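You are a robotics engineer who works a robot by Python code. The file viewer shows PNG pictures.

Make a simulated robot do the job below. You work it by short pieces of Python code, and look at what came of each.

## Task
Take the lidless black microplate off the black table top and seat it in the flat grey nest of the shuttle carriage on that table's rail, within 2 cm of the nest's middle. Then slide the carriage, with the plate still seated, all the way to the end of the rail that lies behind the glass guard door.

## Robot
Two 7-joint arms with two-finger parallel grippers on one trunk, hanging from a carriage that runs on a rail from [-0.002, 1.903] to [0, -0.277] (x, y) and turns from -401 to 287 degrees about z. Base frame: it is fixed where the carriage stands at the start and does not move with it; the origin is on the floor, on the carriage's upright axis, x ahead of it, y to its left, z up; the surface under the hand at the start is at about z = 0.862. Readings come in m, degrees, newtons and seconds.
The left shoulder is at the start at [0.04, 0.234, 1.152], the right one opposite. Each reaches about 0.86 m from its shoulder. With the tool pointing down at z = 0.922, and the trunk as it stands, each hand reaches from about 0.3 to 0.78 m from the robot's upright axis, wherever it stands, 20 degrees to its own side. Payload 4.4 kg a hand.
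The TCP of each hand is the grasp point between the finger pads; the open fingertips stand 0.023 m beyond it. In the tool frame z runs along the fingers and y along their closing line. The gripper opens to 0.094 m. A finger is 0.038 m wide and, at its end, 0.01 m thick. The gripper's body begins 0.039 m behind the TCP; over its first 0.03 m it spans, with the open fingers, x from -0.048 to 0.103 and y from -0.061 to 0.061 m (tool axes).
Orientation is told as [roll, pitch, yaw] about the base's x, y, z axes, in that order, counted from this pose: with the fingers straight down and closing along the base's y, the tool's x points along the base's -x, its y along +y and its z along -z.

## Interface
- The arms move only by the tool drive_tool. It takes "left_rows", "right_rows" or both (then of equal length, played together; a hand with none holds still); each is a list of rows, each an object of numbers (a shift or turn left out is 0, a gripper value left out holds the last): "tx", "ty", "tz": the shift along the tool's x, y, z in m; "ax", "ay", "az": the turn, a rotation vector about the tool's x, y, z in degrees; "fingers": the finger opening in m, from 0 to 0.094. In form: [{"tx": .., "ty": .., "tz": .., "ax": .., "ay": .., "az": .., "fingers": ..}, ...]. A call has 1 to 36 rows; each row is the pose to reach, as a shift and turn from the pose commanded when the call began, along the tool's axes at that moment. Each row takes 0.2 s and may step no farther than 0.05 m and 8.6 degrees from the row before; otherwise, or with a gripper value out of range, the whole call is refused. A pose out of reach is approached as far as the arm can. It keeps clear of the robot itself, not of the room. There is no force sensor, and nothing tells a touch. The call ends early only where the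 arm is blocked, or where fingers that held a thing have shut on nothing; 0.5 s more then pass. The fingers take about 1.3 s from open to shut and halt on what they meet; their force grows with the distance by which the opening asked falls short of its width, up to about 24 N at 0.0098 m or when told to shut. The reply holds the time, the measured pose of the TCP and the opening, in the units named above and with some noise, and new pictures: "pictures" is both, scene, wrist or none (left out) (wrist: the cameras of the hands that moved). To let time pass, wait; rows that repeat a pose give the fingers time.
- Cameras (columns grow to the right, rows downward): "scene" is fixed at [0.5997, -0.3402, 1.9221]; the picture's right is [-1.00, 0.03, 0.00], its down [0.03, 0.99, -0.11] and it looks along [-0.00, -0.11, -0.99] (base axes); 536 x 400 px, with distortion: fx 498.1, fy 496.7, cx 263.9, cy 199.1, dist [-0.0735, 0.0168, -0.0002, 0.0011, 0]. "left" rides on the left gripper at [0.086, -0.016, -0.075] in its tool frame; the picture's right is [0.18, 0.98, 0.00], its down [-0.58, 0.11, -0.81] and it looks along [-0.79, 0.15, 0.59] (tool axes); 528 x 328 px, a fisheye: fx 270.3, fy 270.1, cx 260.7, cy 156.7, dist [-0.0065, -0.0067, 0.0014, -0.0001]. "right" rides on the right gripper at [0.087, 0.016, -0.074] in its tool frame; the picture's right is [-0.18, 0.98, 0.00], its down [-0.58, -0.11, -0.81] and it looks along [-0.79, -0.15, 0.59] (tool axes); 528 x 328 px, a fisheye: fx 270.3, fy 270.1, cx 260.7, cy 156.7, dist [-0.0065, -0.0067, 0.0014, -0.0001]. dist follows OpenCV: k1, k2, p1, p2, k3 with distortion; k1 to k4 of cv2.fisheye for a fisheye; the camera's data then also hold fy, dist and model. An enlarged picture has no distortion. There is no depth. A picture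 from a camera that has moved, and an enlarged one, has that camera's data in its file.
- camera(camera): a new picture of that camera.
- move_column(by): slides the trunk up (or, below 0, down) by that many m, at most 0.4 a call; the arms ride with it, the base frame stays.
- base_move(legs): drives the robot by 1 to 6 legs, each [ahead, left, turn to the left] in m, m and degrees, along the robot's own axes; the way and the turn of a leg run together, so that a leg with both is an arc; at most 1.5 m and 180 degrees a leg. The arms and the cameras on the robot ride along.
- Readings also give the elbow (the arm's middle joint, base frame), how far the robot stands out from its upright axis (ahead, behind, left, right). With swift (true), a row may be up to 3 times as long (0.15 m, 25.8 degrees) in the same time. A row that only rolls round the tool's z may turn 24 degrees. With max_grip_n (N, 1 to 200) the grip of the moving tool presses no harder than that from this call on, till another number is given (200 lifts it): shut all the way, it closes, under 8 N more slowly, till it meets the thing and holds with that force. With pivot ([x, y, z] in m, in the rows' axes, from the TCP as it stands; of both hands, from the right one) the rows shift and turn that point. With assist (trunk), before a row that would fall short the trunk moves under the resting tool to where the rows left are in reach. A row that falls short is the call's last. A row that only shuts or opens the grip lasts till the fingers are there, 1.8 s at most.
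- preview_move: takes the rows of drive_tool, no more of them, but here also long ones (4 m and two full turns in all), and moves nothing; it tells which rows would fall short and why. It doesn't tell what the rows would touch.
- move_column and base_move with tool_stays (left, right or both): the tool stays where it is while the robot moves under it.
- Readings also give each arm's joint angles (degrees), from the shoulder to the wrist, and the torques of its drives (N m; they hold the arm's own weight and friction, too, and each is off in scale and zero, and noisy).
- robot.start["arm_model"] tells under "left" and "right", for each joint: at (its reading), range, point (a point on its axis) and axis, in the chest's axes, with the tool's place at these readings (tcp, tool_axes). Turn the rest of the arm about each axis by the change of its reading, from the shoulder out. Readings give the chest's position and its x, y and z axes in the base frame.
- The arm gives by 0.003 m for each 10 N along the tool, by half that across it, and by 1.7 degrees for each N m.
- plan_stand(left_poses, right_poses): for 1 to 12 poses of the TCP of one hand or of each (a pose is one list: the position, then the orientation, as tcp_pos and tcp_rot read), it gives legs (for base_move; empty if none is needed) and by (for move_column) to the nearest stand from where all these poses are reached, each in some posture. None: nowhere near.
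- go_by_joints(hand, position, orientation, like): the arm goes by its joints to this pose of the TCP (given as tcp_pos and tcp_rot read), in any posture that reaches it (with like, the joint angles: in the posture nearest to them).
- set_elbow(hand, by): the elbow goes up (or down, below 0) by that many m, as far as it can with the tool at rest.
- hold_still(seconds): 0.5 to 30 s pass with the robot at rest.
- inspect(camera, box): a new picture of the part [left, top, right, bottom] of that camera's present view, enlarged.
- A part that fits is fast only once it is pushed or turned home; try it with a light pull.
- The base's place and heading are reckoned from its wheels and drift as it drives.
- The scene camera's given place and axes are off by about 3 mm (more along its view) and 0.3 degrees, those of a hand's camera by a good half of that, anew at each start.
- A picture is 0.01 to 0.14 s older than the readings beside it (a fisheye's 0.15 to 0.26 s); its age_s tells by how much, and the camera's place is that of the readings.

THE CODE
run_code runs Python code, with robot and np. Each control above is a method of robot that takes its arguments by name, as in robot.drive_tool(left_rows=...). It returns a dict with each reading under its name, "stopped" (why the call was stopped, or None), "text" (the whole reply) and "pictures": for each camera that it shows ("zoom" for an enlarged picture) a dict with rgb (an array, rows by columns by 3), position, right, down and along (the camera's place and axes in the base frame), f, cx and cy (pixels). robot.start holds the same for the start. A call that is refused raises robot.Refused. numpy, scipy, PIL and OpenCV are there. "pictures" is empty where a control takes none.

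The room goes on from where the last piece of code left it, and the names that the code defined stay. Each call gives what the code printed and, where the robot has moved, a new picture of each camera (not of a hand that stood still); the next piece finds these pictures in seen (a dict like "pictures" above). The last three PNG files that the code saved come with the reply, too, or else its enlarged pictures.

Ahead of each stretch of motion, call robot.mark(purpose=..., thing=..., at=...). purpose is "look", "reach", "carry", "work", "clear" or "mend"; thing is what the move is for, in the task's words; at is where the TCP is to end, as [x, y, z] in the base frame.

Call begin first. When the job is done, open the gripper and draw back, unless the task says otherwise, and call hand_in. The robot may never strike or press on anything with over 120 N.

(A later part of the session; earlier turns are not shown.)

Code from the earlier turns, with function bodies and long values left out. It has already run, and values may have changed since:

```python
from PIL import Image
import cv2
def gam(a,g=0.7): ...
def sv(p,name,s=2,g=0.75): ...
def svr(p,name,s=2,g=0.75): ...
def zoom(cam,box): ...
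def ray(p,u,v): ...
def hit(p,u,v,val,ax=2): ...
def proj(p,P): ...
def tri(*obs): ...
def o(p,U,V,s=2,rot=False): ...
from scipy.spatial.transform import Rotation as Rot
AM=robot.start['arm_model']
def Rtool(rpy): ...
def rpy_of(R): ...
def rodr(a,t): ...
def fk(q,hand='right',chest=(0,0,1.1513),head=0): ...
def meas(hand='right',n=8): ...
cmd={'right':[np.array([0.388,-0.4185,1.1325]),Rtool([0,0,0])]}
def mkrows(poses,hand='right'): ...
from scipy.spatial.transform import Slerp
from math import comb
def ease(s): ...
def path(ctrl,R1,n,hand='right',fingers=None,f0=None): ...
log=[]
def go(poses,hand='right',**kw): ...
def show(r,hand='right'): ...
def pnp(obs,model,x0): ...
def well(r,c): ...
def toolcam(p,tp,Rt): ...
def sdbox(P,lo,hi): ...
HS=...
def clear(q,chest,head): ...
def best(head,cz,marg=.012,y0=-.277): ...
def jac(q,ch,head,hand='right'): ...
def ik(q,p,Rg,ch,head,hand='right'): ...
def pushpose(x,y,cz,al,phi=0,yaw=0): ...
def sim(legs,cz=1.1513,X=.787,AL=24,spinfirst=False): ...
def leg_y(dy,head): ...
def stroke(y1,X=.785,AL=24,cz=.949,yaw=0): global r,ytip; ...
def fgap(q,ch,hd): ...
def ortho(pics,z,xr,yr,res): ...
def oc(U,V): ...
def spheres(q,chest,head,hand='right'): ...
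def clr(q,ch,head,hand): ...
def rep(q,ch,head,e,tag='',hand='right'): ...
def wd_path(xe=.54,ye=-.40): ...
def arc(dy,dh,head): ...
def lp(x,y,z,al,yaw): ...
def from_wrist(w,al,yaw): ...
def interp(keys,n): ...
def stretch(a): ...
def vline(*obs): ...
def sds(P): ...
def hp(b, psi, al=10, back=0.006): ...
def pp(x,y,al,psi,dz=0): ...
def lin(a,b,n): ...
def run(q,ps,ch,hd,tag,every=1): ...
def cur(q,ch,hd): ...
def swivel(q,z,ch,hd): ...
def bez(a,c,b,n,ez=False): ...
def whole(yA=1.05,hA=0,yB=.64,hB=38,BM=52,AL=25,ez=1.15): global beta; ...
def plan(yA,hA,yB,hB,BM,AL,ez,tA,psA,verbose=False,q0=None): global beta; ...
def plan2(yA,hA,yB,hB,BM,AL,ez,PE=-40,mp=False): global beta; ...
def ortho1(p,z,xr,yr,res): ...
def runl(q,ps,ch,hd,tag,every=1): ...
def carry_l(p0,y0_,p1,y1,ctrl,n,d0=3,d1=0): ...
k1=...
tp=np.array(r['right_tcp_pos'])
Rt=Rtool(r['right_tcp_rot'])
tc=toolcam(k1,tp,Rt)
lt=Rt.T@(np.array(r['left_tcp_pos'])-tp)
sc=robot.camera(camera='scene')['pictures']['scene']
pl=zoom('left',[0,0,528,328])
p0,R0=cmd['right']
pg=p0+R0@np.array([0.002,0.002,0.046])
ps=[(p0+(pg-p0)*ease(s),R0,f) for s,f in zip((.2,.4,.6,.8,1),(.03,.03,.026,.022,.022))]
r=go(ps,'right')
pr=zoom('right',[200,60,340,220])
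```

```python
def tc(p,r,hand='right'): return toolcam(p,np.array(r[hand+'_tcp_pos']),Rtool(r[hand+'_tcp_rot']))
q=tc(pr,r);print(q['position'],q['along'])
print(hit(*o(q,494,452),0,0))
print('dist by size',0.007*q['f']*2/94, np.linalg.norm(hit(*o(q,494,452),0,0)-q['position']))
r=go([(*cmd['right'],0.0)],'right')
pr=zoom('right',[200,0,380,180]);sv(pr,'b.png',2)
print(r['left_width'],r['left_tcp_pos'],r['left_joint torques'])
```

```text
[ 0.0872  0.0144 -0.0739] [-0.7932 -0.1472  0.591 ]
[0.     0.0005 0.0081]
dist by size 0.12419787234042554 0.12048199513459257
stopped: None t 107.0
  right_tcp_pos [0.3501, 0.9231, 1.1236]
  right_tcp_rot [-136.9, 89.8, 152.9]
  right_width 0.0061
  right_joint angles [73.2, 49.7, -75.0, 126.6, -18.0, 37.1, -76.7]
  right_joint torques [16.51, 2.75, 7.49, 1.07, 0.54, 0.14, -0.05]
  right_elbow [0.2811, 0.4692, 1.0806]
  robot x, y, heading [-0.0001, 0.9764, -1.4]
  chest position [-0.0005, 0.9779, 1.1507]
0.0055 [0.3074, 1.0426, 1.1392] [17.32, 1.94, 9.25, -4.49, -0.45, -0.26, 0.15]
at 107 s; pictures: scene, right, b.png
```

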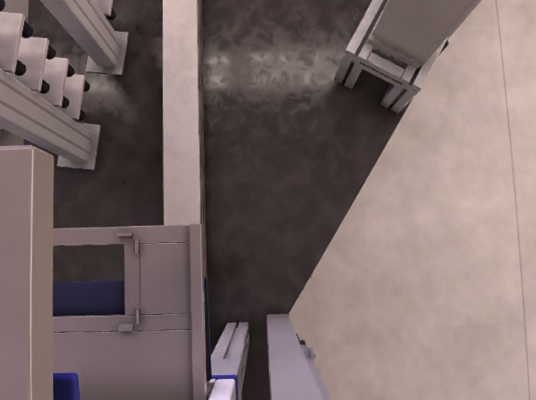

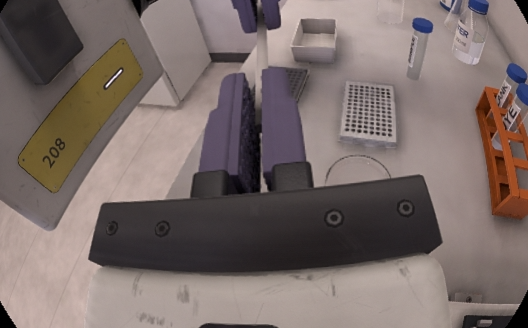

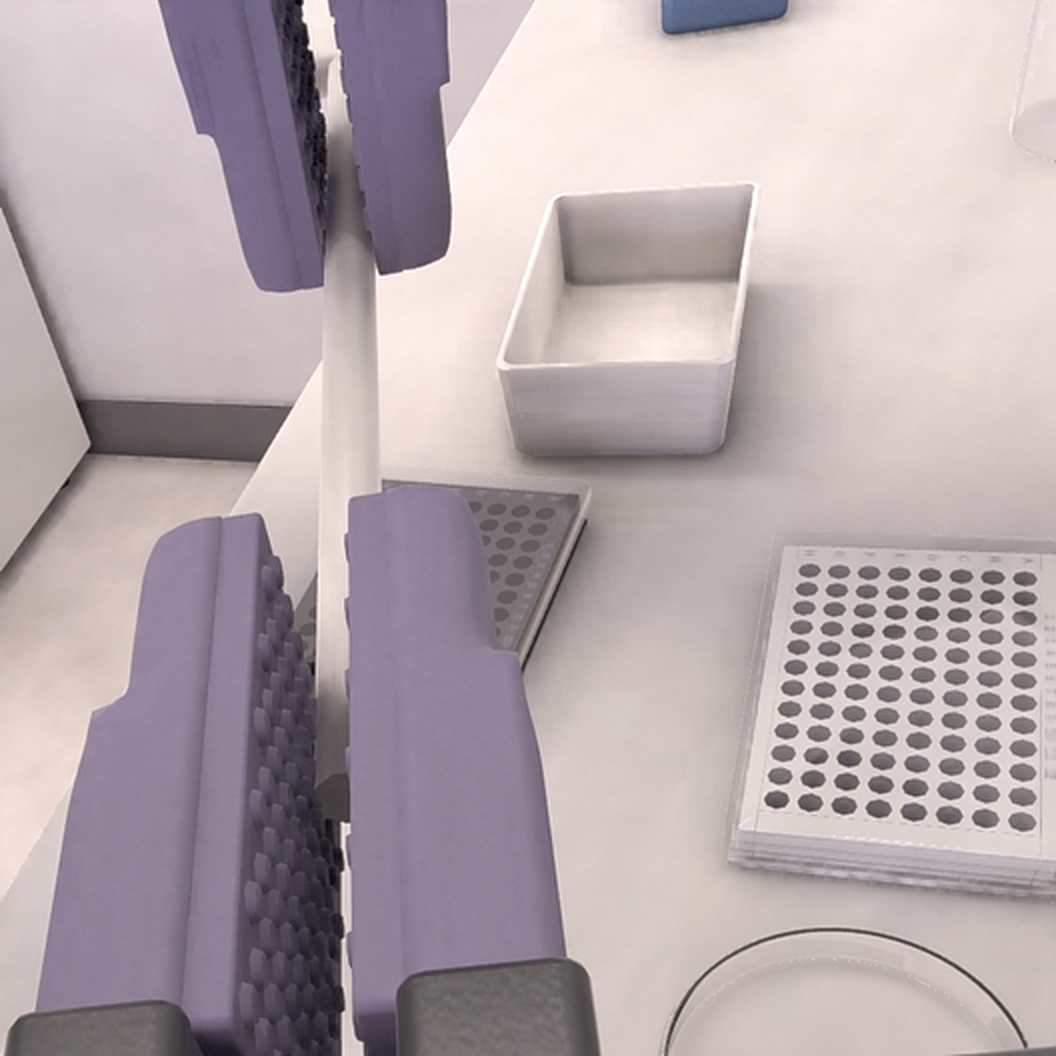

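```python
qR=np.array(r['right_joint angles']);qL=np.array(r['left_joint angles']);ch=np.array(r['chest position']);hd=-1.4
HO_state=dict(qR=qR.copy(),qL=qL.copy(),ch=ch.copy(),hd=hd,rp=np.array(r['right_tcp_pos']),rr=r['right_tcp_rot'],lp=np.array(r['left_tcp_pos']),lr=r['left_tcp_rot'],base=r['robot x, y, heading'],cx=[r[k] for k in r if k.startswith('chest')])
t,R,P=fk(qR,'right',ch,hd);print(t,R.T@(t-P[5]),R.T@(t-P[4]),R.T@(t-P[6]))
print(AM['right']['range']);print(HS)
LW=float((R.T@(t-P[5]))[2]);LR=0.203
def wp(x,y,z,h,al,f=None):
    R=pushpose(0,0,0,al,90,h-90)[1];return (np.array([x,y,z])+LW*R[:,2],R,f)
def rodclr(q,ch,hd):
    t,R,_=fk(q,'right',ch,hd);S=np.array([t+s*R[:,2] for s in np.linspace(.03,LR,10)])
    c={k:float(v.min()-.011) for k,v in sds(S).items() if k not in('rail',)};k=min(c,key=c.get);return k,round(c[k],3),S[-1].round(3)
def runr(q,ps,ch,hd,tag,every=1):
    for i,(p,R,_) in enumerate(ps):
        q,e=ik(q,p,R,ch,hd)
        if (i+1)%every==0 or i==len(ps)-1 or e>.002: rep(q,ch,hd,e,tag);print('     rod',rodclr(q,ch,hd))
    return q
T1=wp(.33,ch[1]-.52,1.1,80,0)
q1=runr(qR,lin(cur(qR,ch,hd),T1,8),ch,hd,'T',2)
for s in np.linspace(0,1,11)[1:]:
    c2=np.array([0,ch[1]*(1-s),ch[2]]);h2=hd+s*23
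    rep(q1,c2,h2,0,'B%.1f'%s);print('     rod',rodclr(q1,c2,h2));rep(qL,c2,h2,0,'     L','left')
```

```text
[0.3495 0.9236 1.1234] [-0.      0.0001  0.162 ] [0.0306 0.13   0.3385] [-0.0001  0.      0.107 ]
[[-66.0, 170.0], [-23.0, 147.0], [-147.0, 147.0], [2.0, 144.0], [-164.0, 164.0], [-115.0, 115.0], [-172.0, 172.0]]
[[-0.008 -0.036 -0.058  0.022]
 [-0.008 -0.036 -0.085  0.022]
 [-0.008  0.    -0.058  0.022]
 [-0.008  0.    -0.085  0.022]
 [-0.008  0.036 -0.058  0.022]
 [-0.008  0.036 -0.085  0.022]
 [ 0.008 -0.036 -0.058  0.022]
 [ 0.008 -0.036 -0.085  0.022]
 [ 0.008  0.    -0.058  0.022]
 [ 0.008  0.    -0.085  0.022]
 [ 0.008  0.036 -0.058  0.022]
 [ 0.008  0.036 -0.085  0.022]
 [ 0.087  0.016 -0.075  0.021]
 [ 0.06   0.008 -0.1    0.014]
 [-0.035  0.    -0.085  0.02 ]
 [ 0.     0.    -0.115  0.036]
 [ 0.     0.    -0.162  0.052]
 [-0.01   0.     0.012  0.011]
 [-0.01   0.    -0.015  0.011]
 [ 0.01   0.     0.012  0.011]
 [ 0.01   0.    -0.015  0.011]]
T [ 68  64 -71 129 -14  40 -81] e0.000 elb [0.209 0.416 1.089] wr [0.386 0.689 1.117] [('reader', 0.086), ('bench', 0.132), ('button', 0.154)]
     rod ('reader', 0.142, array([0.308, 1.045, 1.118]))
T [ 63  77 -67 129  -8  46 -89] e0.000 elb [0.132 0.382 1.11 ] wr [0.368 0.609 1.112] [('reader', 0.096), ('button', 0.112), ('bench', 0.127)]
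     rod ('reader', 0.134, array([0.336, 0.973, 1.112]))
T [ 59  88 -66 125  -1  52 -97] e0.000 elb [0.068 0.369 1.139] wr [0.349 0.532 1.106] [('handle', 0.092), ('button', 0.105), ('reader', 0.119)]
     rod ('reader', 0.122, array([0.365, 0.897, 1.106]))
T [  57   96  -69  118    4   59 -103] e0.000 elb [0.023 0.367 1.166] wr [0.33  0.458 1.1  ] [('handle', 0.085), ('button', 0.104), ('bench', 0.126)]
     rod ('reader', 0.105, array([0.393, 0.817, 1.1  ]))
B0.1 [  57   96  -69  118    4   59 -103] e0.000 elb [0.048 0.271 1.166] wr [0.351 0.374 1.1  ] [('handle', 0.048), ('button', 0.083), ('door', 0.093)]
     rod ('reader', 0.103, array([0.4  , 0.736, 1.1  ]))
     L [ 102   28  -72  132  114 -100   39] e0.000 elb [0.369 1.269 1.232] wr [0.305 0.957 1.302] [('shelf', 0.122), ('reader', 0.173), ('bench', 0.187)]
B0.2 [  57   96  -69  118    4   59 -103] e0.000 elb [0.072 0.176 1.166] wr [0.371 0.291 1.1  ] [('handle', 0.044), ('door', 0.077), ('button', 0.096)]
     rod ('handle', 0.073, array([0.405, 0.654, 1.1  ]))
     L [ 102   28  -72  132  114 -100   39] e0.000 elb [0.353 1.186 1.232] wr [0.302 0.871 1.302] [('shelf', 0.136), ('reader', 0.175), ('bench', 0.187)]
B0.3 [  57   96  -69  118    4   59 -103] e0.000 elb [0.096 0.081 1.166] wr [0.391 0.208 1.1  ] [('door', 0.062), ('handle', 0.073), ('button', 0.125)]
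     rod ('handle', 0.052, array([0.41 , 0.572, 1.1  ]))
     L [ 102   28  -72  132  114 -100   39] e0.000 elb [0.337 1.102 1.232] wr [0.298 0.785 1.302] [('shelf', 0.15), ('reader', 0.177), ('bench', 0.187)]
B0.4 [  57   96  -69  118    4   59 -103] e0.000 elb [ 0.12  -0.012  1.166] wr [0.409 0.126 1.1  ] [('door', 0.047), ('handle', 0.133), ('farpost', 0.18)]
     rod ('handle', 0.042, array([0.414, 0.491, 1.1  ]))
     L [ 102   28  -72  132  114 -100   39] e0.000 elb [0.32  1.017 1.232] wr [0.294 0.699 1.302] [('shelf', 0.165), ('reader', 0.182), ('bench', 0.187)]
B0.5 [  57   96  -69  118    4   59 -103] e0.000 elb [ 0.144 -0.105  1.166] wr [0.427 0.045 1.1  ] [('door', 0.032), ('side', 0.176), ('doorpost', 0.191)]
     rod ('handle', 0.043, array([0.418, 0.41 , 1.1  ]))
     L [ 102   28  -72  132  114 -100   39] e0.000 elb [0.302 0.932 1.232] wr [0.289 0.613 1.302] [('shelf', 0.181), ('button', 0.187), ('bench', 0.187)]
B0.6 [  57   96  -69  118    4   59 -103] e0.000 elb [ 0.168 -0.196  1.166] wr [ 0.445 -0.035  1.1  ] [('door', 0.018), ('doorpost', 0.115), ('side', 0.163)]
     rod ('door', 0.073, array([0.421, 0.329, 1.1  ]))
     L [ 102   28  -72  132  114 -100   39] e0.000 elb [0.284 0.846 1.232] wr [0.284 0.527 1.302] [('handle', 0.152), ('button', 0.166), ('door', 0.188)]
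B0.7 [  57   96  -69  118    4   59 -103] e0.000 elb [ 0.192 -0.287  1.166] wr [ 0.462 -0.115  1.1  ] [('door', 0.002), ('doorpost', 0.05), ('post1', 0.125)]
     rod ('door', 0.064, array([0.423, 0.248, 1.1  ]))
     L [ 102   28  -72  132  114 -100   39] e0.000 elb [0.266 0.759 1.232] wr [0.278 0.44  1.302] [('handle', 0.133), ('button', 0.171), ('door', 0.182)]
B0.8 [  57   96  -69  118    4   59 -103] e0.000 elb [ 0.215 -0.376  1.166] wr [ 0.478 -0.194  1.1  ] [('door', -0.008), ('doorpost', 0.02), ('post1', 0.105)]
     rod ('door', 0.055, array([0.424, 0.168, 1.1  ]))
     L [ 102   28  -72  132  114 -100   39] e0.000 elb [0.247 0.672 1.232] wr [0.272 0.354 1.302] [('handle', 0.152), ('door', 0.189), ('button', 0.201)]
B0.9 [  57   96  -69  118    4   59 -103] e0.000 elb [ 0.237 -0.465  1.166] wr [ 0.493 -0.272  1.1  ] [('door', -0.015), ('doorpost', 0.014), ('post1', 0.099)]
     rod ('door', 0.048, array([0.425, 0.087, 1.1  ]))
     L [ 102   28  -72  132  114 -100   39] e0.000 elb [0.228 0.584 1.232] wr [0.265 0.267 1.302] [('handle', 0.19), ('door', 0.196), ('button', 0.221)]
B1.0 [  57   96  -69  118    4   59 -103] e0.000 elb [ 0.26  -0.553  1.166] wr [ 0.507 -0.35   1.1  ] [('doorpost', 0.02), ('door', 0.039), ('box', 0.063)]
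     rod ('door', 0.041, array([0.425, 0.006, 1.1  ]))
     L [ 102   28  -72  132  114 -100   39] e0.000 elb [0.208 0.495 1.232] wr [0.258 0.179 1.302] [('door', 0.204), ('handle', 0.206), ('button', 0.239)]
at 107 s; pictures: none, as the robot has not moved
```

```python
def Rz(a): return rodr([0,0,1],np.radians(a))
def reb(ps,c1,h1,c2,h2):
    M=Rz(h2-h1);return (M@(ps[0]-c1)+c2,M@ps[1],None)
cE=np.array([0,-.275,ch[2]]);hE=45
S0=wp(.765,-.375,1.03,88,9)
for yB in (0.1,):
    cB=np.array([0,yB,ch[2]])
    T1=wp(.32,ch[1]-.56,1.09,78,3)
    q1=runr(qR,lin(cur(qR,ch,hd),T1,8),ch,hd,'T',4)
    for s in (.2,.4,.6,1):
        c2=ch+(cB-ch)*s;rep(q1,c2,hd,0,'B%.1f'%s);print('     rod',rodclr(q1,c2,hd));rep(qL,c2,hd,0,'     L','left')
    T2=reb(S0,cE,hE,cB,hd);a=cur(q1,cB,hd);print(a[0],T2[0])
    q2=runr(q1,bez(a,[[.39,-.42,1.07]],T2,12),cB,hd,'S',2)
    for s in np.linspace(0,1,9)[1:]:
        c2=cB+(cE-cB)*s;h2=hd+(hE-hd)*s;rep(q2,c2,h2,0,'A%.2f'%s);print('     rod',rodclr(q2,c2,h2))
    q3=runr(q2,lin(cur(q2,cE,hE),wp(.77,-.31,1.008,88,11),3),cE,hE,'P0',3)
    q4=runr(q3,lin(cur(q3,cE,hE),wp(.775,-.17,1.008,88.5,11),6),cE,hE,'P1',2)
    q5=q4
    for h2 in (50,55,60,64): q5=runr(q5,[wp(.775,-.17,1.008,88.5,11)],cE,h2,'t%d'%h2)
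    q6=runr(q5,lin(cur(q5,cE,64),wp(.785,-.09,1.008,90,11),8),cE,64,'P2',2)
```

```text
T [ 62  80 -68 128  -8  48 -90] e0.000 elb [0.113 0.377 1.118] wr [0.363 0.588 1.107] [('reader', 0.093), ('button', 0.106), ('bench', 0.12)]
     rod ('reader', 0.127, array([0.338, 0.952, 1.097]))
T [  57   99  -72  114    3   63 -105] e0.000 elb [0.008 0.368 1.173] wr [0.32  0.418 1.09 ] [('handle', 0.08), ('button', 0.108), ('door', 0.124)]
     rod ('reader', 0.077, array([0.396, 0.774, 1.071]))
B0.2 [  57   99  -72  114    3   63 -105] e0.000 elb [0.008 0.193 1.173] wr [0.32  0.242 1.09 ] [('handle', 0.101), ('door', 0.117), ('button', 0.149)]
     rod ('handle', 0.09, array([0.396, 0.599, 1.071]))
     L [ 102   28  -72  132  114 -100   39] e0.000 elb [0.384 1.176 1.232] wr [0.308 0.867 1.302] [('shelf', 0.11), ('reader', 0.171), ('bench', 0.187)]
B0.4 [  57   99  -72  114    3   63 -105] e0.000 elb [0.008 0.017 1.173] wr [0.32  0.067 1.09 ] [('door', 0.117), ('handle', 0.214), ('side', 0.264)]
     rod ('handle', 0.061, array([0.396, 0.423, 1.071]))
     L [ 102   28  -72  132  114 -100   39] e0.000 elb [0.384 1.001 1.232] wr [0.308 0.691 1.302] [('shelf', 0.11), ('reader', 0.175), ('bench', 0.187)]
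B0.6 [  57   99  -72  114    3   63 -105] e0.000 elb [ 0.008 -0.158  1.173] wr [ 0.32  -0.109  1.09 ] [('door', 0.117), ('doorpost', 0.184), ('post1', 0.263)]
     rod ('door', 0.109, array([0.396, 0.248, 1.071]))
     L [ 102   28  -72  132  114 -100   39] e0.000 elb [0.384 0.825 1.232] wr [0.308 0.515 1.302] [('shelf', 0.11), ('handle', 0.12), ('button', 0.139)]
B1.0 [  57   99  -72  114    3   63 -105] e0.000 elb [ 0.008 -0.509  1.173] wr [ 0.32 -0.46  1.09] [('frame', 0.143), ('box', 0.159), ('door', 0.191)]
     rod ('door', 0.109, array([ 0.396, -0.103,  1.071]))
     L [ 102   28  -72  132  114 -100   39] e0.000 elb [0.385 0.474 1.232] wr [0.308 0.164 1.302] [('handle', 0.032), ('button', 0.062), ('door', 0.074)]
[ 0.3541 -0.3018  1.0815] [ 0.5748 -0.4167  1.0047]
S [  57   99  -72  109    4   63 -105] e0.000 elb [ 0.005 -0.509  1.175] wr [ 0.32  -0.491  1.087] [('frame', 0.113), ('box', 0.128), ('doorpost', 0.199)]
     rod ('door', 0.072, array([ 0.433, -0.145,  1.062]))
S [  57   98  -72  103    4   61 -105] e0.000 elb [ 0.014 -0.51   1.17 ] wr [ 0.329 -0.514  1.082] [('frame', 0.092), ('box', 0.107), ('doorpost', 0.197)]
     rod ('door', 0.032, array([ 0.477, -0.182,  1.05 ]))
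S [  57   94  -72   98    3   57 -104] e0.000 elb [ 0.031 -0.511  1.158] wr [ 0.346 -0.529  1.074] [('frame', 0.082), ('box', 0.098), ('doorpost', 0.193)]
     rod ('doorpost', 0.011, array([ 0.529, -0.215,  1.035]))
S [  57   90  -71   92    1   52 -102] e0.000 elb [ 0.057 -0.51   1.142] wr [ 0.373 -0.535  1.062] [('frame', 0.085), ('box', 0.104), ('doorpost', 0.187)]
     rod ('doorpost', 0.021, array([ 0.587, -0.243,  1.017]))
S [  58   83  -71   86   -2   46 -100] e0.000 elb [ 0.092 -0.505  1.121] wr [ 0.409 -0.533  1.048] [('frame', 0.097), ('box', 0.116), ('doorpost', 0.184)]
     rod ('post1', 0.059, array([ 0.653, -0.266,  0.997]))
S [ 60  75 -71  78  -5  41 -97] e0.000 elb [ 0.137 -0.493  1.098] wr [ 0.455 -0.523  1.03 ] [('frame', 0.105), ('box', 0.127), ('doorpost', 0.186)]
     rod ('post1', 0.087, array([ 0.725, -0.284,  0.973]))
A0.12 [ 60  75 -71  78  -5  41 -97] e0.000 elb [ 0.196 -0.523  1.098] wr [ 0.516 -0.521  1.03 ] [('frame', 0.087), ('box', 0.103), ('doorpost', 0.174)]
     rod ('post1', 0.087, array([ 0.76 , -0.255,  0.973]))
A0.25 [ 60  75 -71  78  -5  41 -97] e0.000 elb [ 0.253 -0.547  1.098] wr [ 0.571 -0.512  1.03 ] [('frame', 0.07), ('box', 0.071), ('post1', 0.167)]
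     rod ('post2', 0.079, array([ 0.787, -0.224,  0.973]))
A0.38 [ 60  75 -71  78  -5  41 -97] e0.000 elb [ 0.308 -0.566  1.098] wr [ 0.621 -0.499  1.03 ] [('box', 0.046), ('frame', 0.051), ('post1', 0.146)]
     rod ('post2', 0.056, array([ 0.806, -0.19 ,  0.973]))
A0.50 [ 60  75 -71  78  -5  41 -97] e0.000 elb [ 0.359 -0.579  1.098] wr [ 0.664 -0.481  1.03 ] [('box', 0.053), ('frame', 0.058), ('post1', 0.129)]
     rod ('block', 0.031, array([ 0.817, -0.155,  0.973]))
A0.62 [ 60  75 -71  78  -5  41 -97] e0.000 elb [ 0.407 -0.587  1.098] wr [ 0.7   -0.458  1.03 ] [('box', 0.07), ('frame', 0.071), ('post1', 0.114)]
     rod ('block', 0.027, array([ 0.82 , -0.118,  0.973]))
A0.75 [ 60  75 -71  78  -5  41 -97] e0.000 elb [ 0.451 -0.59   1.098] wr [ 0.729 -0.433  1.03 ] [('frame', 0.087), ('box', 0.089), ('post1', 0.101)]
     rod ('block', 0.032, array([ 0.814, -0.083,  0.973]))
A0.88 [ 60  75 -71  78  -5  41 -97] e0.000 elb [ 0.49  -0.589  1.098] wr [ 0.751 -0.405  1.03 ] [('post1', 0.09), ('post2', 0.094), ('frame', 0.104)]
     rod ('block', 0.045, array([ 0.8  , -0.048,  0.973]))
A1.00 [ 60  75 -71  78  -5  41 -97] e0.000 elb [ 0.524 -0.585  1.098] wr [ 0.765 -0.375  1.03 ] [('post1', 0.068), ('post2', 0.081), ('block', 0.099)]
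     rod ('block', 0.067, array([ 0.778, -0.015,  0.973]))
P0 [ 63  67 -74  73 -10  37 -95] e0.000 elb [ 0.542 -0.534  1.078] wr [ 0.77  -0.31   1.008] [('post1', 0.035), ('post2', 0.042), ('block', 0.063)]
     rod ('block', 0.059, array([0.783, 0.048, 0.938]))
P1 [ 66  61 -75  69 -13  35 -93] e0.000 elb [ 0.552 -0.497  1.072] wr [ 0.772 -0.263  1.008] [('block', 0.032), ('post1', 0.035), ('post2', 0.04)]
     rod ('block', 0.059, array([0.783, 0.095, 0.938]))
P1 [ 68  55 -77  64 -15  34 -91] e0.000 elb [ 0.558 -0.455  1.068] wr [ 0.773 -0.217  1.008] [('block', 0.026), ('post1', 0.037), ('post2', 0.04)]
     rod ('block', 0.058, array([0.784, 0.141, 0.938]))
P1 [ 70  48 -78  57 -16  34 -90] e0.000 elb [ 0.56  -0.41   1.065] wr [ 0.775 -0.17   1.008] [('post1', 0.023), ('block', 0.025), ('post2', 0.046)]
     rod ('block', 0.058, array([0.784, 0.188, 0.938]))
t50 [ 67  56 -76  63 -14  32 -91] e0.000 elb [ 0.571 -0.418  1.069] wr [ 0.775 -0.17   1.008] [('block', 0.025), ('post1', 0.026), ('post2', 0.046)]
     rod ('block', 0.058, array([0.784, 0.188, 0.938]))
t55 [ 63  65 -73  69 -11  30 -93] e0.000 elb [ 0.58  -0.424  1.075] wr [ 0.775 -0.17   1.008] [('block', 0.025), ('post1', 0.029), ('post2', 0.046)]
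     rod ('block', 0.058, array([0.784, 0.188, 0.938]))
t60 [ 57  73 -69  73  -5  29 -97] e0.000 elb [ 0.586 -0.426  1.084] wr [ 0.775 -0.17   1.008] [('block', 0.025), ('post1', 0.03), ('post2', 0.046)]
     rod ('block', 0.058, array([0.784, 0.188, 0.938]))
t64 [  50   79  -65   76    3   28 -103] e0.000 elb [ 0.591 -0.425  1.098] wr [ 0.775 -0.17   1.008] [('block', 0.025), ('post1', 0.031), ('post2', 0.046)]
     rod ('block', 0.058, array([0.784, 0.188, 0.938]))
P2 [  53   76  -67   74   -1   28 -100] e0.000 elb [ 0.593 -0.407  1.091] wr [ 0.777 -0.15   1.008] [('post1', 0.022), ('block', 0.023), ('post2', 0.044)]
     rod ('block', 0.057, array([0.785, 0.208, 0.938]))
P2 [ 56  73 -68  71  -4  29 -97] e0.000 elb [ 0.595 -0.389  1.085] wr [ 0.78  -0.13   1.008] [('post1', 0.013), ('block', 0.022), ('post2', 0.043)]
     rod ('block', 0.057, array([0.785, 0.228, 0.938]))
P2 [ 59  70 -69  67  -7  29 -95] e0.000 elb [ 0.596 -0.369  1.08 ] wr [ 0.782 -0.11   1.008] [('post1', 0.001), ('block', 0.02), ('post2', 0.047)]
     rod ('block', 0.057, array([0.785, 0.248, 0.938]))
P2 [ 61  67 -71  64  -9  30 -94] e0.000 elb [ 0.597 -0.348  1.077] wr [ 0.785 -0.09   1.008] [('post1', -0.011), ('block', 0.019), ('doorpost', 0.036)]
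     rod ('block', 0.057, array([0.785, 0.268, 0.938]))
at 107 s; pictures: none, as the robot has not moved
```

```python
pL0,RL0=cmd['left'];LP=np.array([.275,1.085,1.20])
psL=path([pL0+[0,0,.05],LP],RL0,6,'left',0.03)
qL2=runl(qL,psL,ch,hd,'L',6);rep(qL2,np.array([0,.1,ch[2]]),hd,0,'','left');rep(qL2,np.array([0,.05,ch[2]]),hd,0,'','left')
robot.mark(purpose='clear',thing='white rod (now held by the right hand)',at=[float(v) for v in LP])
r=go([(pL0,RL0,0.03)]+psL,'left')
print(r['right_width'],r['right_tcp_pos'])
pr=zoom('right',[0,0,528,328]);sv(pr,'b.png',2)
pl=zoom('left',[0,0,528,328]);sv(pl,'c.png',2)
```

```text
L [ 108   34  -64  134  127 -104   40] e0.000 elb [0.356 1.387 1.268] wr [0.275 1.085 1.362] [('shelf', 0.118), ('bench', 0.208), ('reader', 0.25)]
 [ 108   34  -64  134  127 -104   40] e0.000 elb [0.356 0.51  1.268] wr [0.275 0.207 1.362] [('handle', 0.083), ('button', 0.091), ('door', 0.107)]
 [ 108   34  -64  134  127 -104   40] e0.000 elb [0.356 0.46  1.268] wr [0.275 0.157 1.362] [('handle', 0.07), ('button', 0.091), ('door', 0.102)]
stopped: None t 109.4
  left_tcp_pos [0.2764, 1.0861, 1.1996]
  left_tcp_rot [0.1, 0.0, -70.3]
  left_width 0.0298
  left_joint angles [111.2, 35.3, -67.4, 133.5, 127.2, -101.3, 36.9]
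  left_joint torques [15.96, -0.06, 7.84, -5.71, -0.03, -0.1, 0.17]
  left_elbow [0.3454, 1.3948, 1.2798]
  robot x, y, heading [-0.0001, 0.9764, -1.4]
  chest position [-0.0014, 0.9771, 1.1509]
0.0061 [0.3499, 0.9228, 1.1234]
at 109 s; pictures: scene, right, left, b.png, c.png
```

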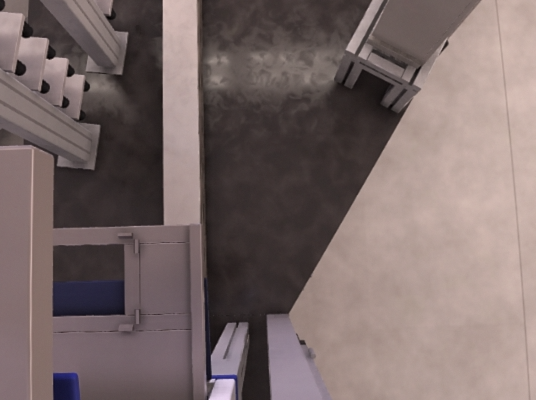

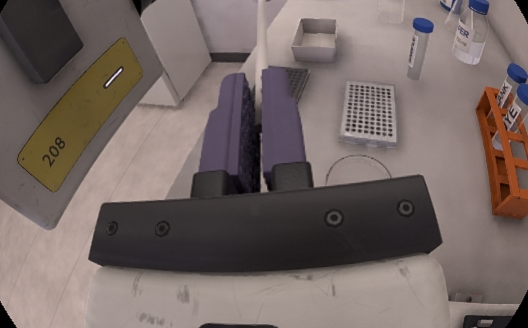

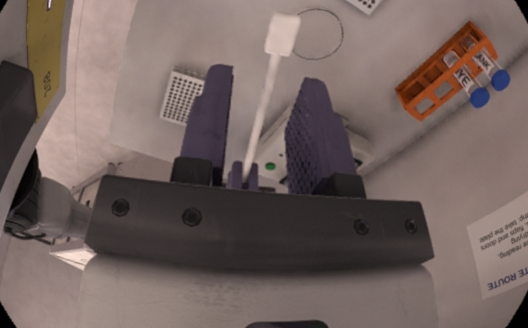

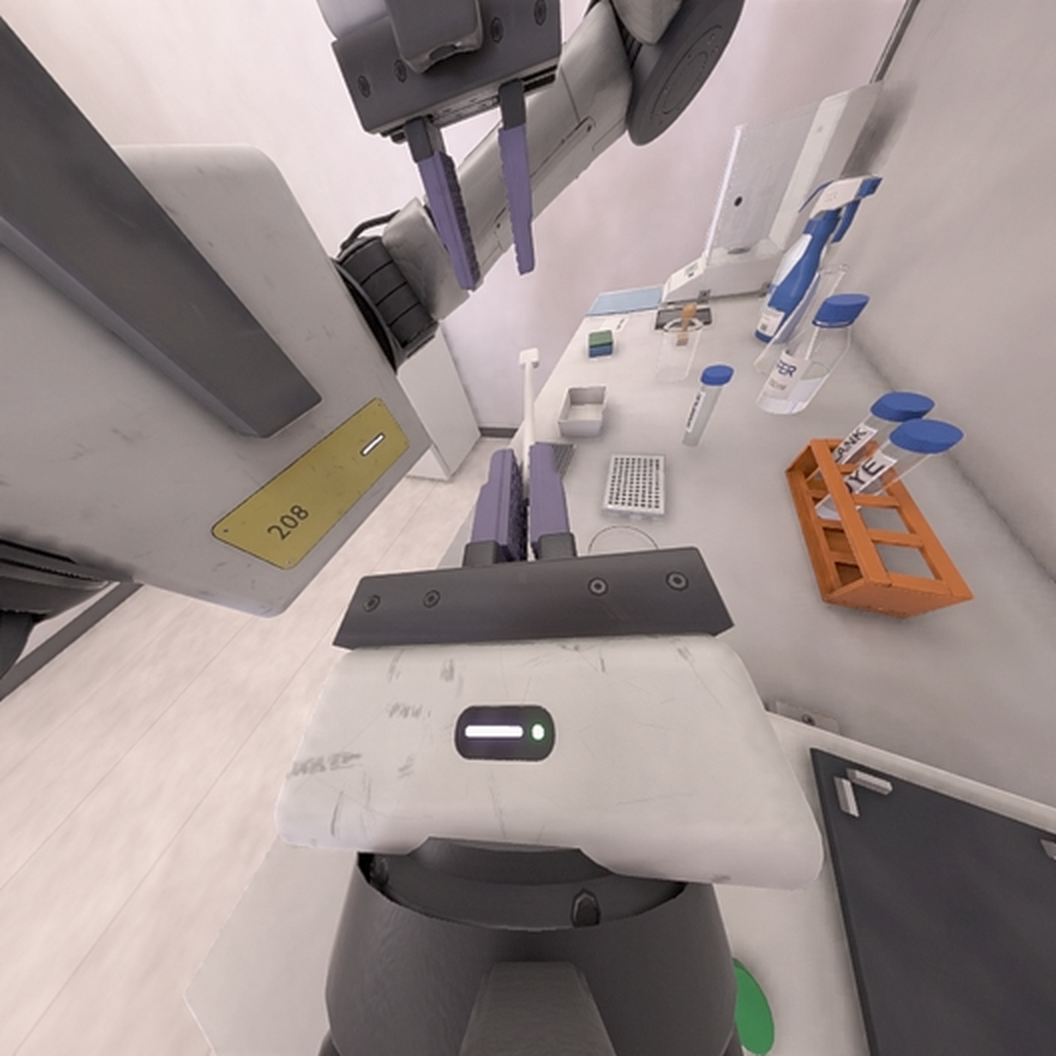

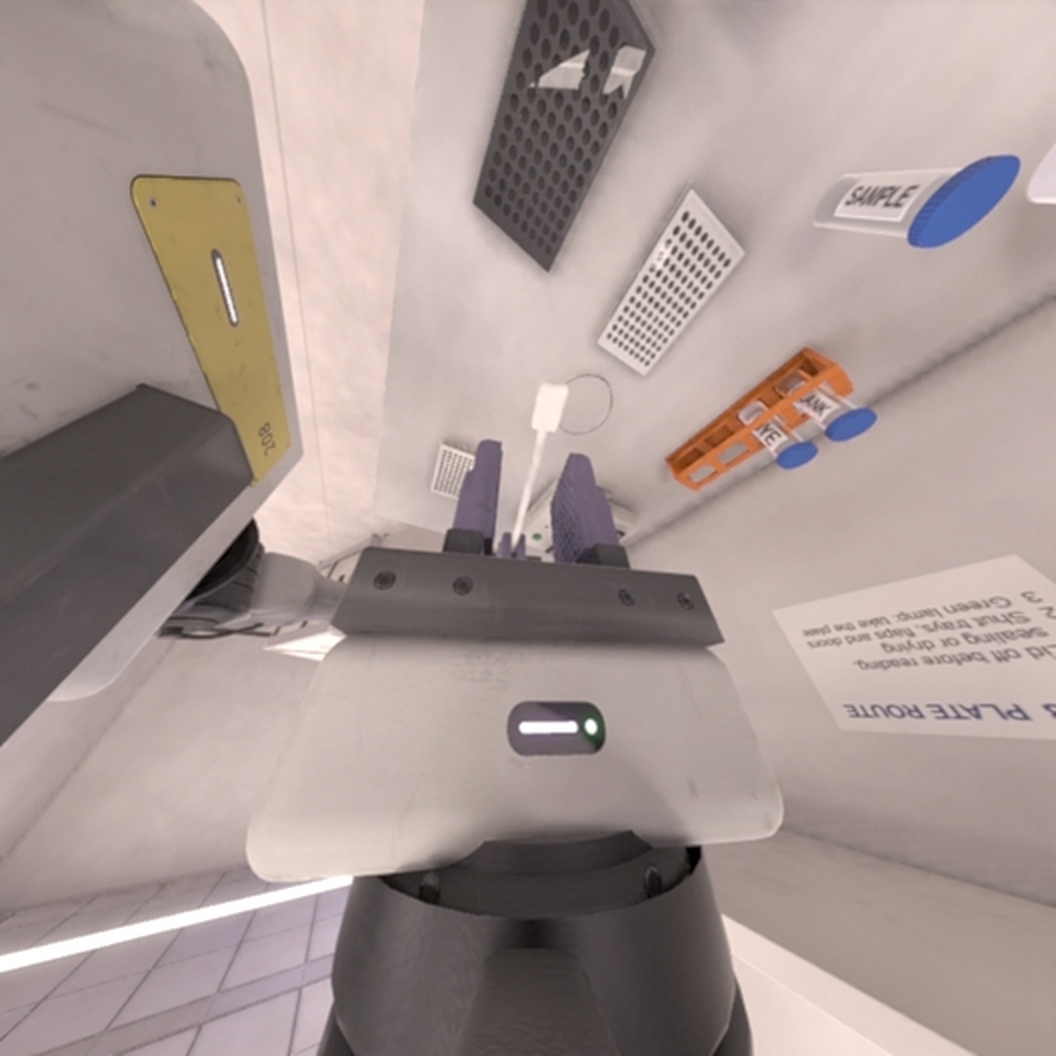

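```python
rH=r
zl=zoom('left',[240,0,330,90]);sv(zl,'c.png',2,1.6)
zr=zoom('right',[150,0,380,20]);sv(zr,'b.png',2,1.6);print(zr['rgb'].shape,zr['f'])
tipP=np.array(r['right_tcp_pos'])+Rtool(r['right_tcp_rot'])@[0,0,LR]
print(proj(zl,tipP)*2,proj(zr,tipP)*2)
```

```text
(528, 528, 3) 505.5
[[557.1313 236.3394]] [[511.7596 435.9938]]
at 109 s; pictures: c.png, b.png
```

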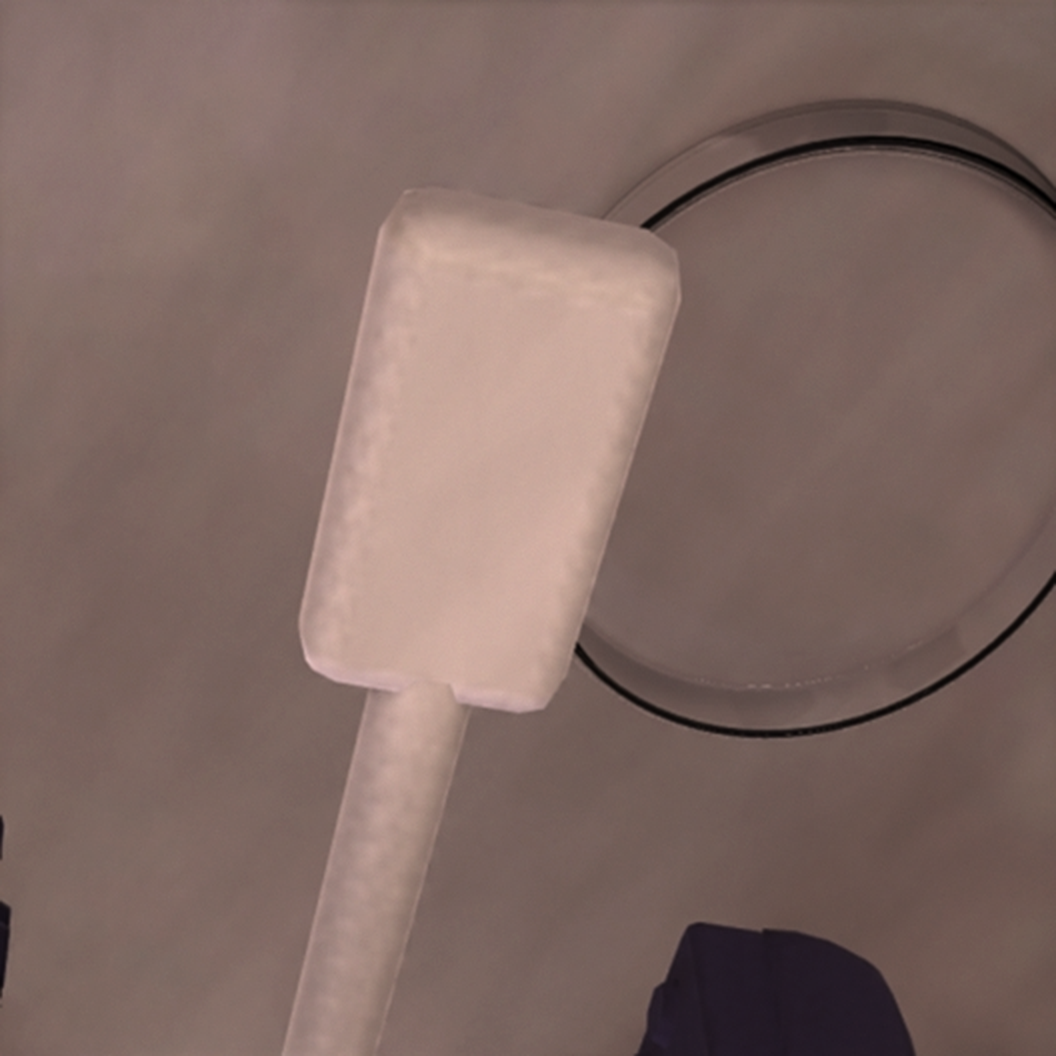

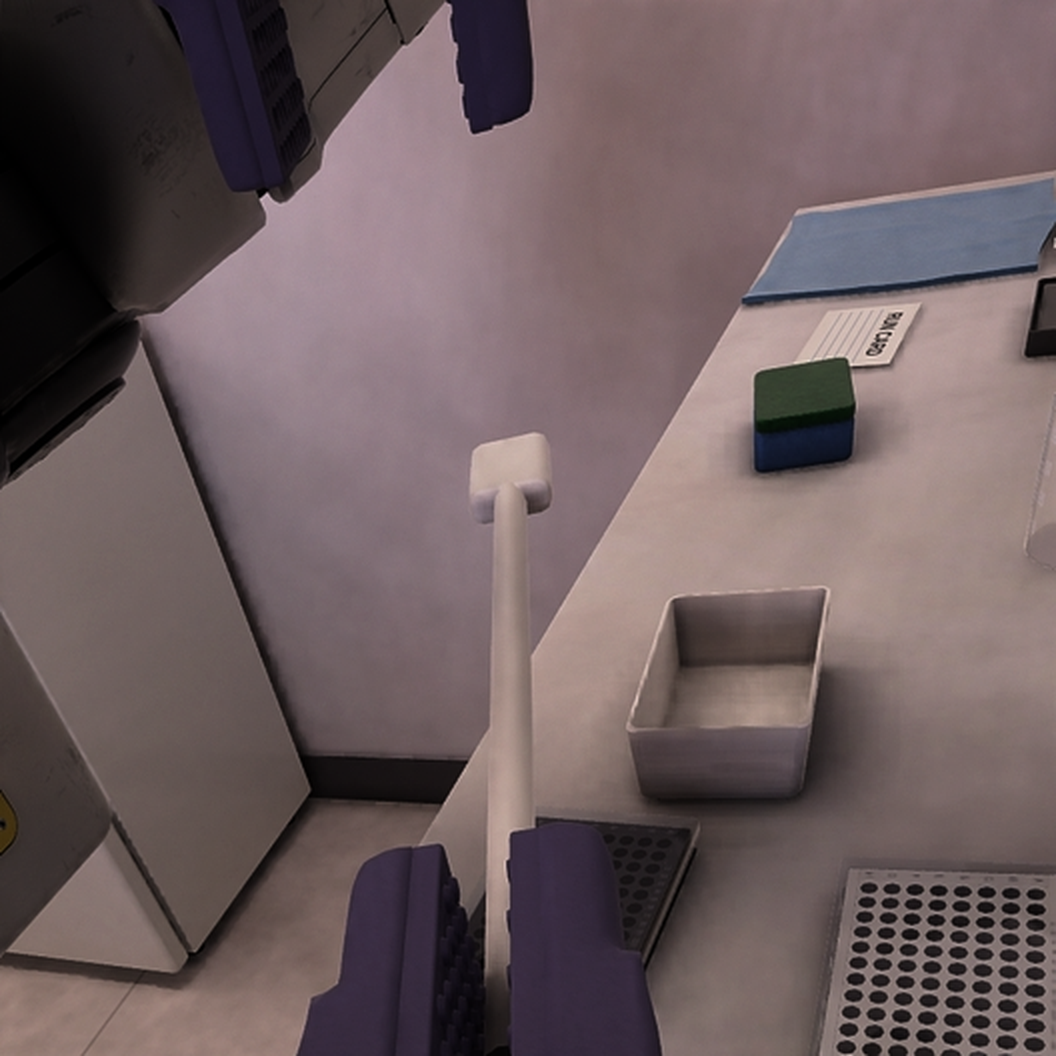

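```python
tp=np.array(rH['right_tcp_pos']);Rt=Rtool(rH['right_tcp_rot'])
for a,b in (((535,262),(508,439)),((428,683),(511,483))):
    X,e=tri(o(zl,*a),o(zr,*b));print(Rt.T@(X-tp),e)
zr_ref=zr
qR=np.array(rH['right_joint angles']);qL=np.array(rH['left_joint angles'])
T1=wp(.32,ch[1]-.57,1.09,76,3)
ps=path([T1[0]],T1[1],11,'right')
def steps(ps,hand='right'):
    P=[cmd[hand]]+list(ps)
    return max(np.linalg.norm(P[i+1][0]-P[i][0]) for i in range(len(ps))),max(np.degrees(Rot.from_matrix(P[i][1].T@P[i+1][1]).magnitude()) for i in range(len(ps)))
print(steps(ps))
q1=runr(qR,ps,ch,hd,'T',4)
```

```text
[ 0.0002 -0.001   0.2015] [0.0, 0.0]
[ 0.0005 -0.0007  0.1748] [0.0003, 0.0003]
(np.float64(0.04907363808138586), np.float64(4.641025514393655))
T [ 67  69 -70 129 -13  43 -83] e0.000 elb [0.177 0.4   1.097] wr [0.38  0.656 1.113] [('reader', 0.087), ('bench', 0.127), ('button', 0.133)]
     rod ('reader', 0.135, array([0.318, 1.016, 1.107]))
T [  58   94  -70  119    0   58 -101] e0.000 elb [0.032 0.367 1.159] wr [0.335 0.47  1.096] [('handle', 0.081), ('button', 0.104), ('bench', 0.116)]
     rod ('reader', 0.09, array([0.385, 0.831, 1.08 ]))
T [  57   99  -72  112    3   63 -105] e0.000 elb [0.006 0.369 1.174] wr [0.32  0.408 1.09 ] [('handle', 0.075), ('button', 0.105), ('door', 0.118)]
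     rod ('reader', 0.073, array([0.408, 0.762, 1.071]))
at 109 s; pictures: none, as the robot has not moved
```

```python
TIP=np.array([-.0037,-.001,.204])
ps=path([T1[0]],T1[1],12,'right')
robot.mark(purpose='carry',thing='white rod, to the open side of the shuttle guard',at=[float(T1[0][0]),float(T1[0][1]-.867),float(T1[0][2])])
r=go(ps,'right');rT1=r
ok=r['stopped'] is None and np.linalg.norm(np.array(r['right_tcp_pos'])-T1[0])<.01 and r['right_width']>.004
if ok:
    r=robot.base_move(legs=[leg_y(0.105-0.9764,-1.4)]);log.append(r);show(r);show(r,'left')
    pr=zoom('right',[0,0,528,328]);sv(pr,'b.png',2)
```

```text
stopped: None t 112.2
  right_tcp_pos [0.3596, 0.5631, 1.0814]
  right_tcp_rot [-0.7, 87.0, -104.6]
  right_width 0.0061
  right_joint angles [54.9, 98.7, -69.5, 111.7, 3.7, 63.7, -105.4]
  right_joint torques [5.91, 10.16, 7.81, -1.32, 0.79, 0.52, -0.14]
  right_elbow [0.0076, 0.3687, 1.1744]
  robot x, y, heading [-0.0001, 0.9764, -1.4]
  chest position [-0.0005, 0.9776, 1.149]
stopped: None t 116.9
  right_tcp_pos [0.36, -0.306, 1.0805]
  right_tcp_rot [-0.7, 87.2, -105.0]
  right_width 0.0061
  right_joint angles [54.8, 98.7, -69.5, 111.8, 3.8, 63.6, -105.5]
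  right_joint torques [6.55, 10.28, 8.15, -0.78, 0.81, 0.38, -0.08]
  right_elbow [0.0077, -0.5033, 1.1746]
  robot x, y, heading [0.0002, 0.1081, -1.8]
  chest position [-0.0003, 0.1079, 1.1495]
stopped: None t 116.9
  left_tcp_pos [0.2783, 0.2163, 1.2008]
  left_tcp_rot [0.0, 0.0, -70.5]
  left_width 0.0298
  left_joint angles [111.4, 35.2, -67.3, 133.2, 127.4, -101.4, 36.8]
  left_joint torques [15.24, 0.26, 8.4, -5.18, -0.02, 0.06, 0.1]
  left_elbow [0.3474, 0.5238, 1.2814]
  robot x, y, heading [0.0002, 0.1081, -1.8]
  chest position [-0.0003, 0.1079, 1.1495]
at 117 s; pictures: scene, right, left, b.png
```

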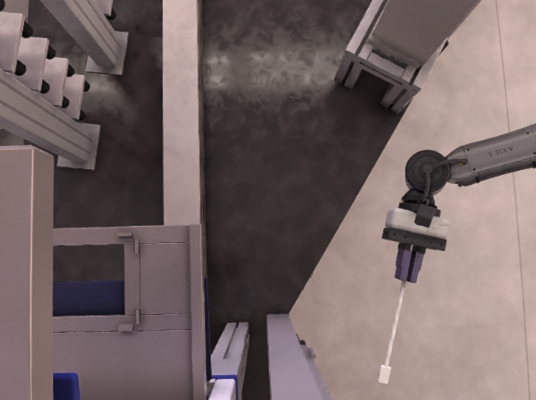

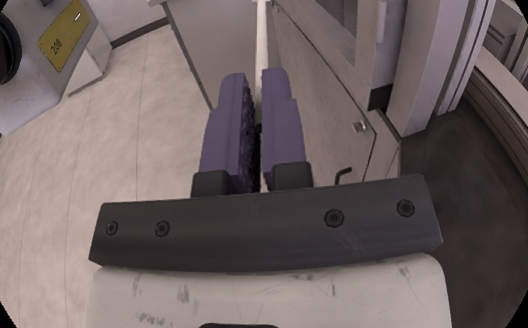

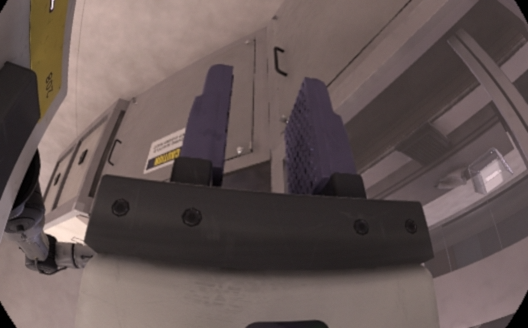

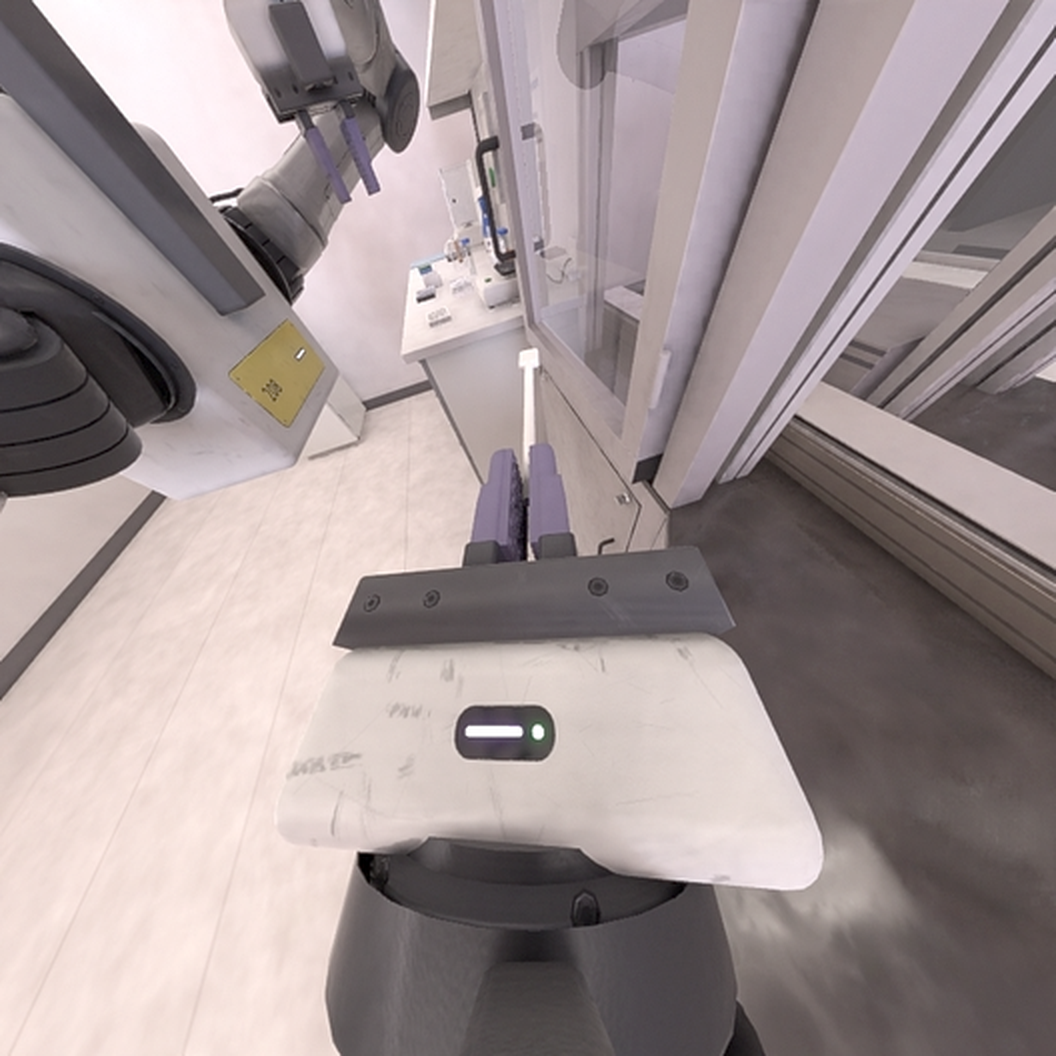

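```python
rB=r
def tcpR(r,hand='right'): return np.array(r[hand+'_tcp_pos']),Rtool(r[hand+'_tcp_rot'])
tp,Rt=tcpR(r);qR=np.array(r['right_joint angles']);cB=np.array(r['chest position']);hB=r['robot x, y, heading'][2]
zs=zoom('scene',[270,135,530,395])
def mark_on(p,Ps,name,s=2,g=.75):
    a=gam(p['rgb'],g);im=cv2.resize(a,None,fx=s,fy=s,interpolation=cv2.INTER_CUBIC)
    for u,v in proj(p,Ps):
        cv2.drawMarker(im,(int(round((u+.5)*s-.5)),int(round((v+.5)*s-.5))),(255,0,0),cv2.MARKER_CROSS,10,1)
    Image.fromarray(im).save(name)
mark_on(zs,[tp+Rt@TIP,tp+Rt@[.019,0,.0225],tp+Rt@[.04,0,-.162],[.55,-.211,.862],[.598,-.211,.862],[.635,-.196,.862],[.681,-.196,.862]],'a.png')
S0=wp(.765,-.375,1.03,88,9)
T2=reb(S0,cE,hE,cB,hB);a=(tp,Rt,None)
def swing(a,b,cw,n):
    w0=a[0]-LW*a[1][:,2];w1=b[0]-LW*b[1][:,2];sl=Slerp([0,1],Rot.from_matrix([a[1],b[1]]));P=np.array([w0,*cw,w1]);k=len(P)-1;out=[]
    for i in range(1,n+1):
        u=ease(i/n);w=sum(comb(k,j)*u**j*(1-u)**(k-j)*P[j] for j in range(k+1));R=sl(1-(1-u)**1.5).as_matrix();out.append((w+LW*R[:,2],R,None))
    return out
psS=swing(a,T2,[[.28,-.53,1.09],[.33,-.545,1.06]],12);cmd['right']=[tp,Rt];print(steps(psS))
q2=runr(qR,psS,cB,hB,'S',1)
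```

```text
(np.float64(0.035322319452835454), np.float64(5.07263139551905))
S [  55   99  -70  112    4   63 -106] e0.000 elb [ 0.004 -0.501  1.174] wr [ 0.318 -0.467  1.089] [('frame', 0.136), ('box', 0.152), ('door', 0.192)]
     rod ('door', 0.091, array([ 0.414, -0.115,  1.07 ]))
S [  55  100  -70  111    5   62 -106] e0.000 elb [-0.001 -0.501  1.178] wr [ 0.313 -0.477  1.088] [('frame', 0.126), ('box', 0.141), ('doorpost', 0.198)]
     rod ('door', 0.08, array([ 0.425, -0.13 ,  1.066]))
S [  54  101  -71  109    6   61 -107] e0.000 elb [-0.005 -0.5    1.181] wr [ 0.308 -0.49   1.087] [('frame', 0.112), ('box', 0.127), ('doorpost', 0.202)]
     rod ('door', 0.061, array([ 0.444, -0.153,  1.06 ]))
S [  54  101  -71  106    6   58 -107] e0.000 elb [-0.006 -0.5    1.181] wr [ 0.307 -0.505  1.084] [('frame', 0.098), ('box', 0.113), ('doorpost', 0.204)]
     rod ('door', 0.037, array([ 0.47 , -0.18 ,  1.052]))
S [  54   99  -71  103    7   55 -107] e0.000 elb [ 0.    -0.501  1.176] wr [ 0.312 -0.517  1.078] [('frame', 0.085), ('box', 0.101), ('doorpost', 0.204)]
     rod ('door', 0.034, array([ 0.503, -0.208,  1.041]))
S [  54   97  -71  100    6   52 -106] e0.000 elb [ 0.013 -0.502  1.167] wr [ 0.325 -0.526  1.071] [('frame', 0.077), ('box', 0.095), ('doorpost', 0.202)]
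     rod ('doorpost', 0.014, array([ 0.541, -0.235,  1.028]))
S [  54   93  -70   96    5   48 -105] e0.000 elb [ 0.033 -0.503  1.154] wr [ 0.345 -0.53   1.062] [('frame', 0.077), ('box', 0.096), ('doorpost', 0.197)]
     rod ('doorpost', 0.034, array([ 0.582, -0.256,  1.014]))
S [  54   89  -69   91    2   45 -103] e0.000 elb [ 0.057 -0.502  1.137] wr [ 0.371 -0.53   1.052] [('frame', 0.086), ('box', 0.107), ('doorpost', 0.192)]
     rod ('doorpost', 0.055, array([ 0.623, -0.272,  1.   ]))
S [  55   84  -69   87   -1   42 -100] e0.000 elb [ 0.083 -0.499  1.12 ] wr [ 0.399 -0.528  1.043] [('frame', 0.1), ('box', 0.121), ('doorpost', 0.188)]
     rod ('post1', 0.073, array([ 0.662, -0.28 ,  0.988]))
S [ 57  80 -69  82  -4  41 -98] e0.000 elb [ 0.107 -0.493  1.107] wr [ 0.425 -0.523  1.036] [('frame', 0.105), ('box', 0.127), ('doorpost', 0.186)]
     rod ('post1', 0.077, array([ 0.693, -0.283,  0.979]))
S [ 58  77 -69  79  -6  41 -97] e0.000 elb [ 0.125 -0.488  1.098] wr [ 0.443 -0.52   1.031] [('frame', 0.109), ('box', 0.131), ('doorpost', 0.183)]
     rod ('post1', 0.081, array([ 0.714, -0.282,  0.974]))
S [ 59  75 -69  78  -6  41 -97] e0.000 elb [ 0.132 -0.486  1.095] wr [ 0.45  -0.518  1.029] [('frame', 0.11), ('box', 0.133), ('doorpost', 0.182)]
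     rod ('post1', 0.083, array([ 0.722, -0.281,  0.972]))
at 117 s; pictures: a.png
```

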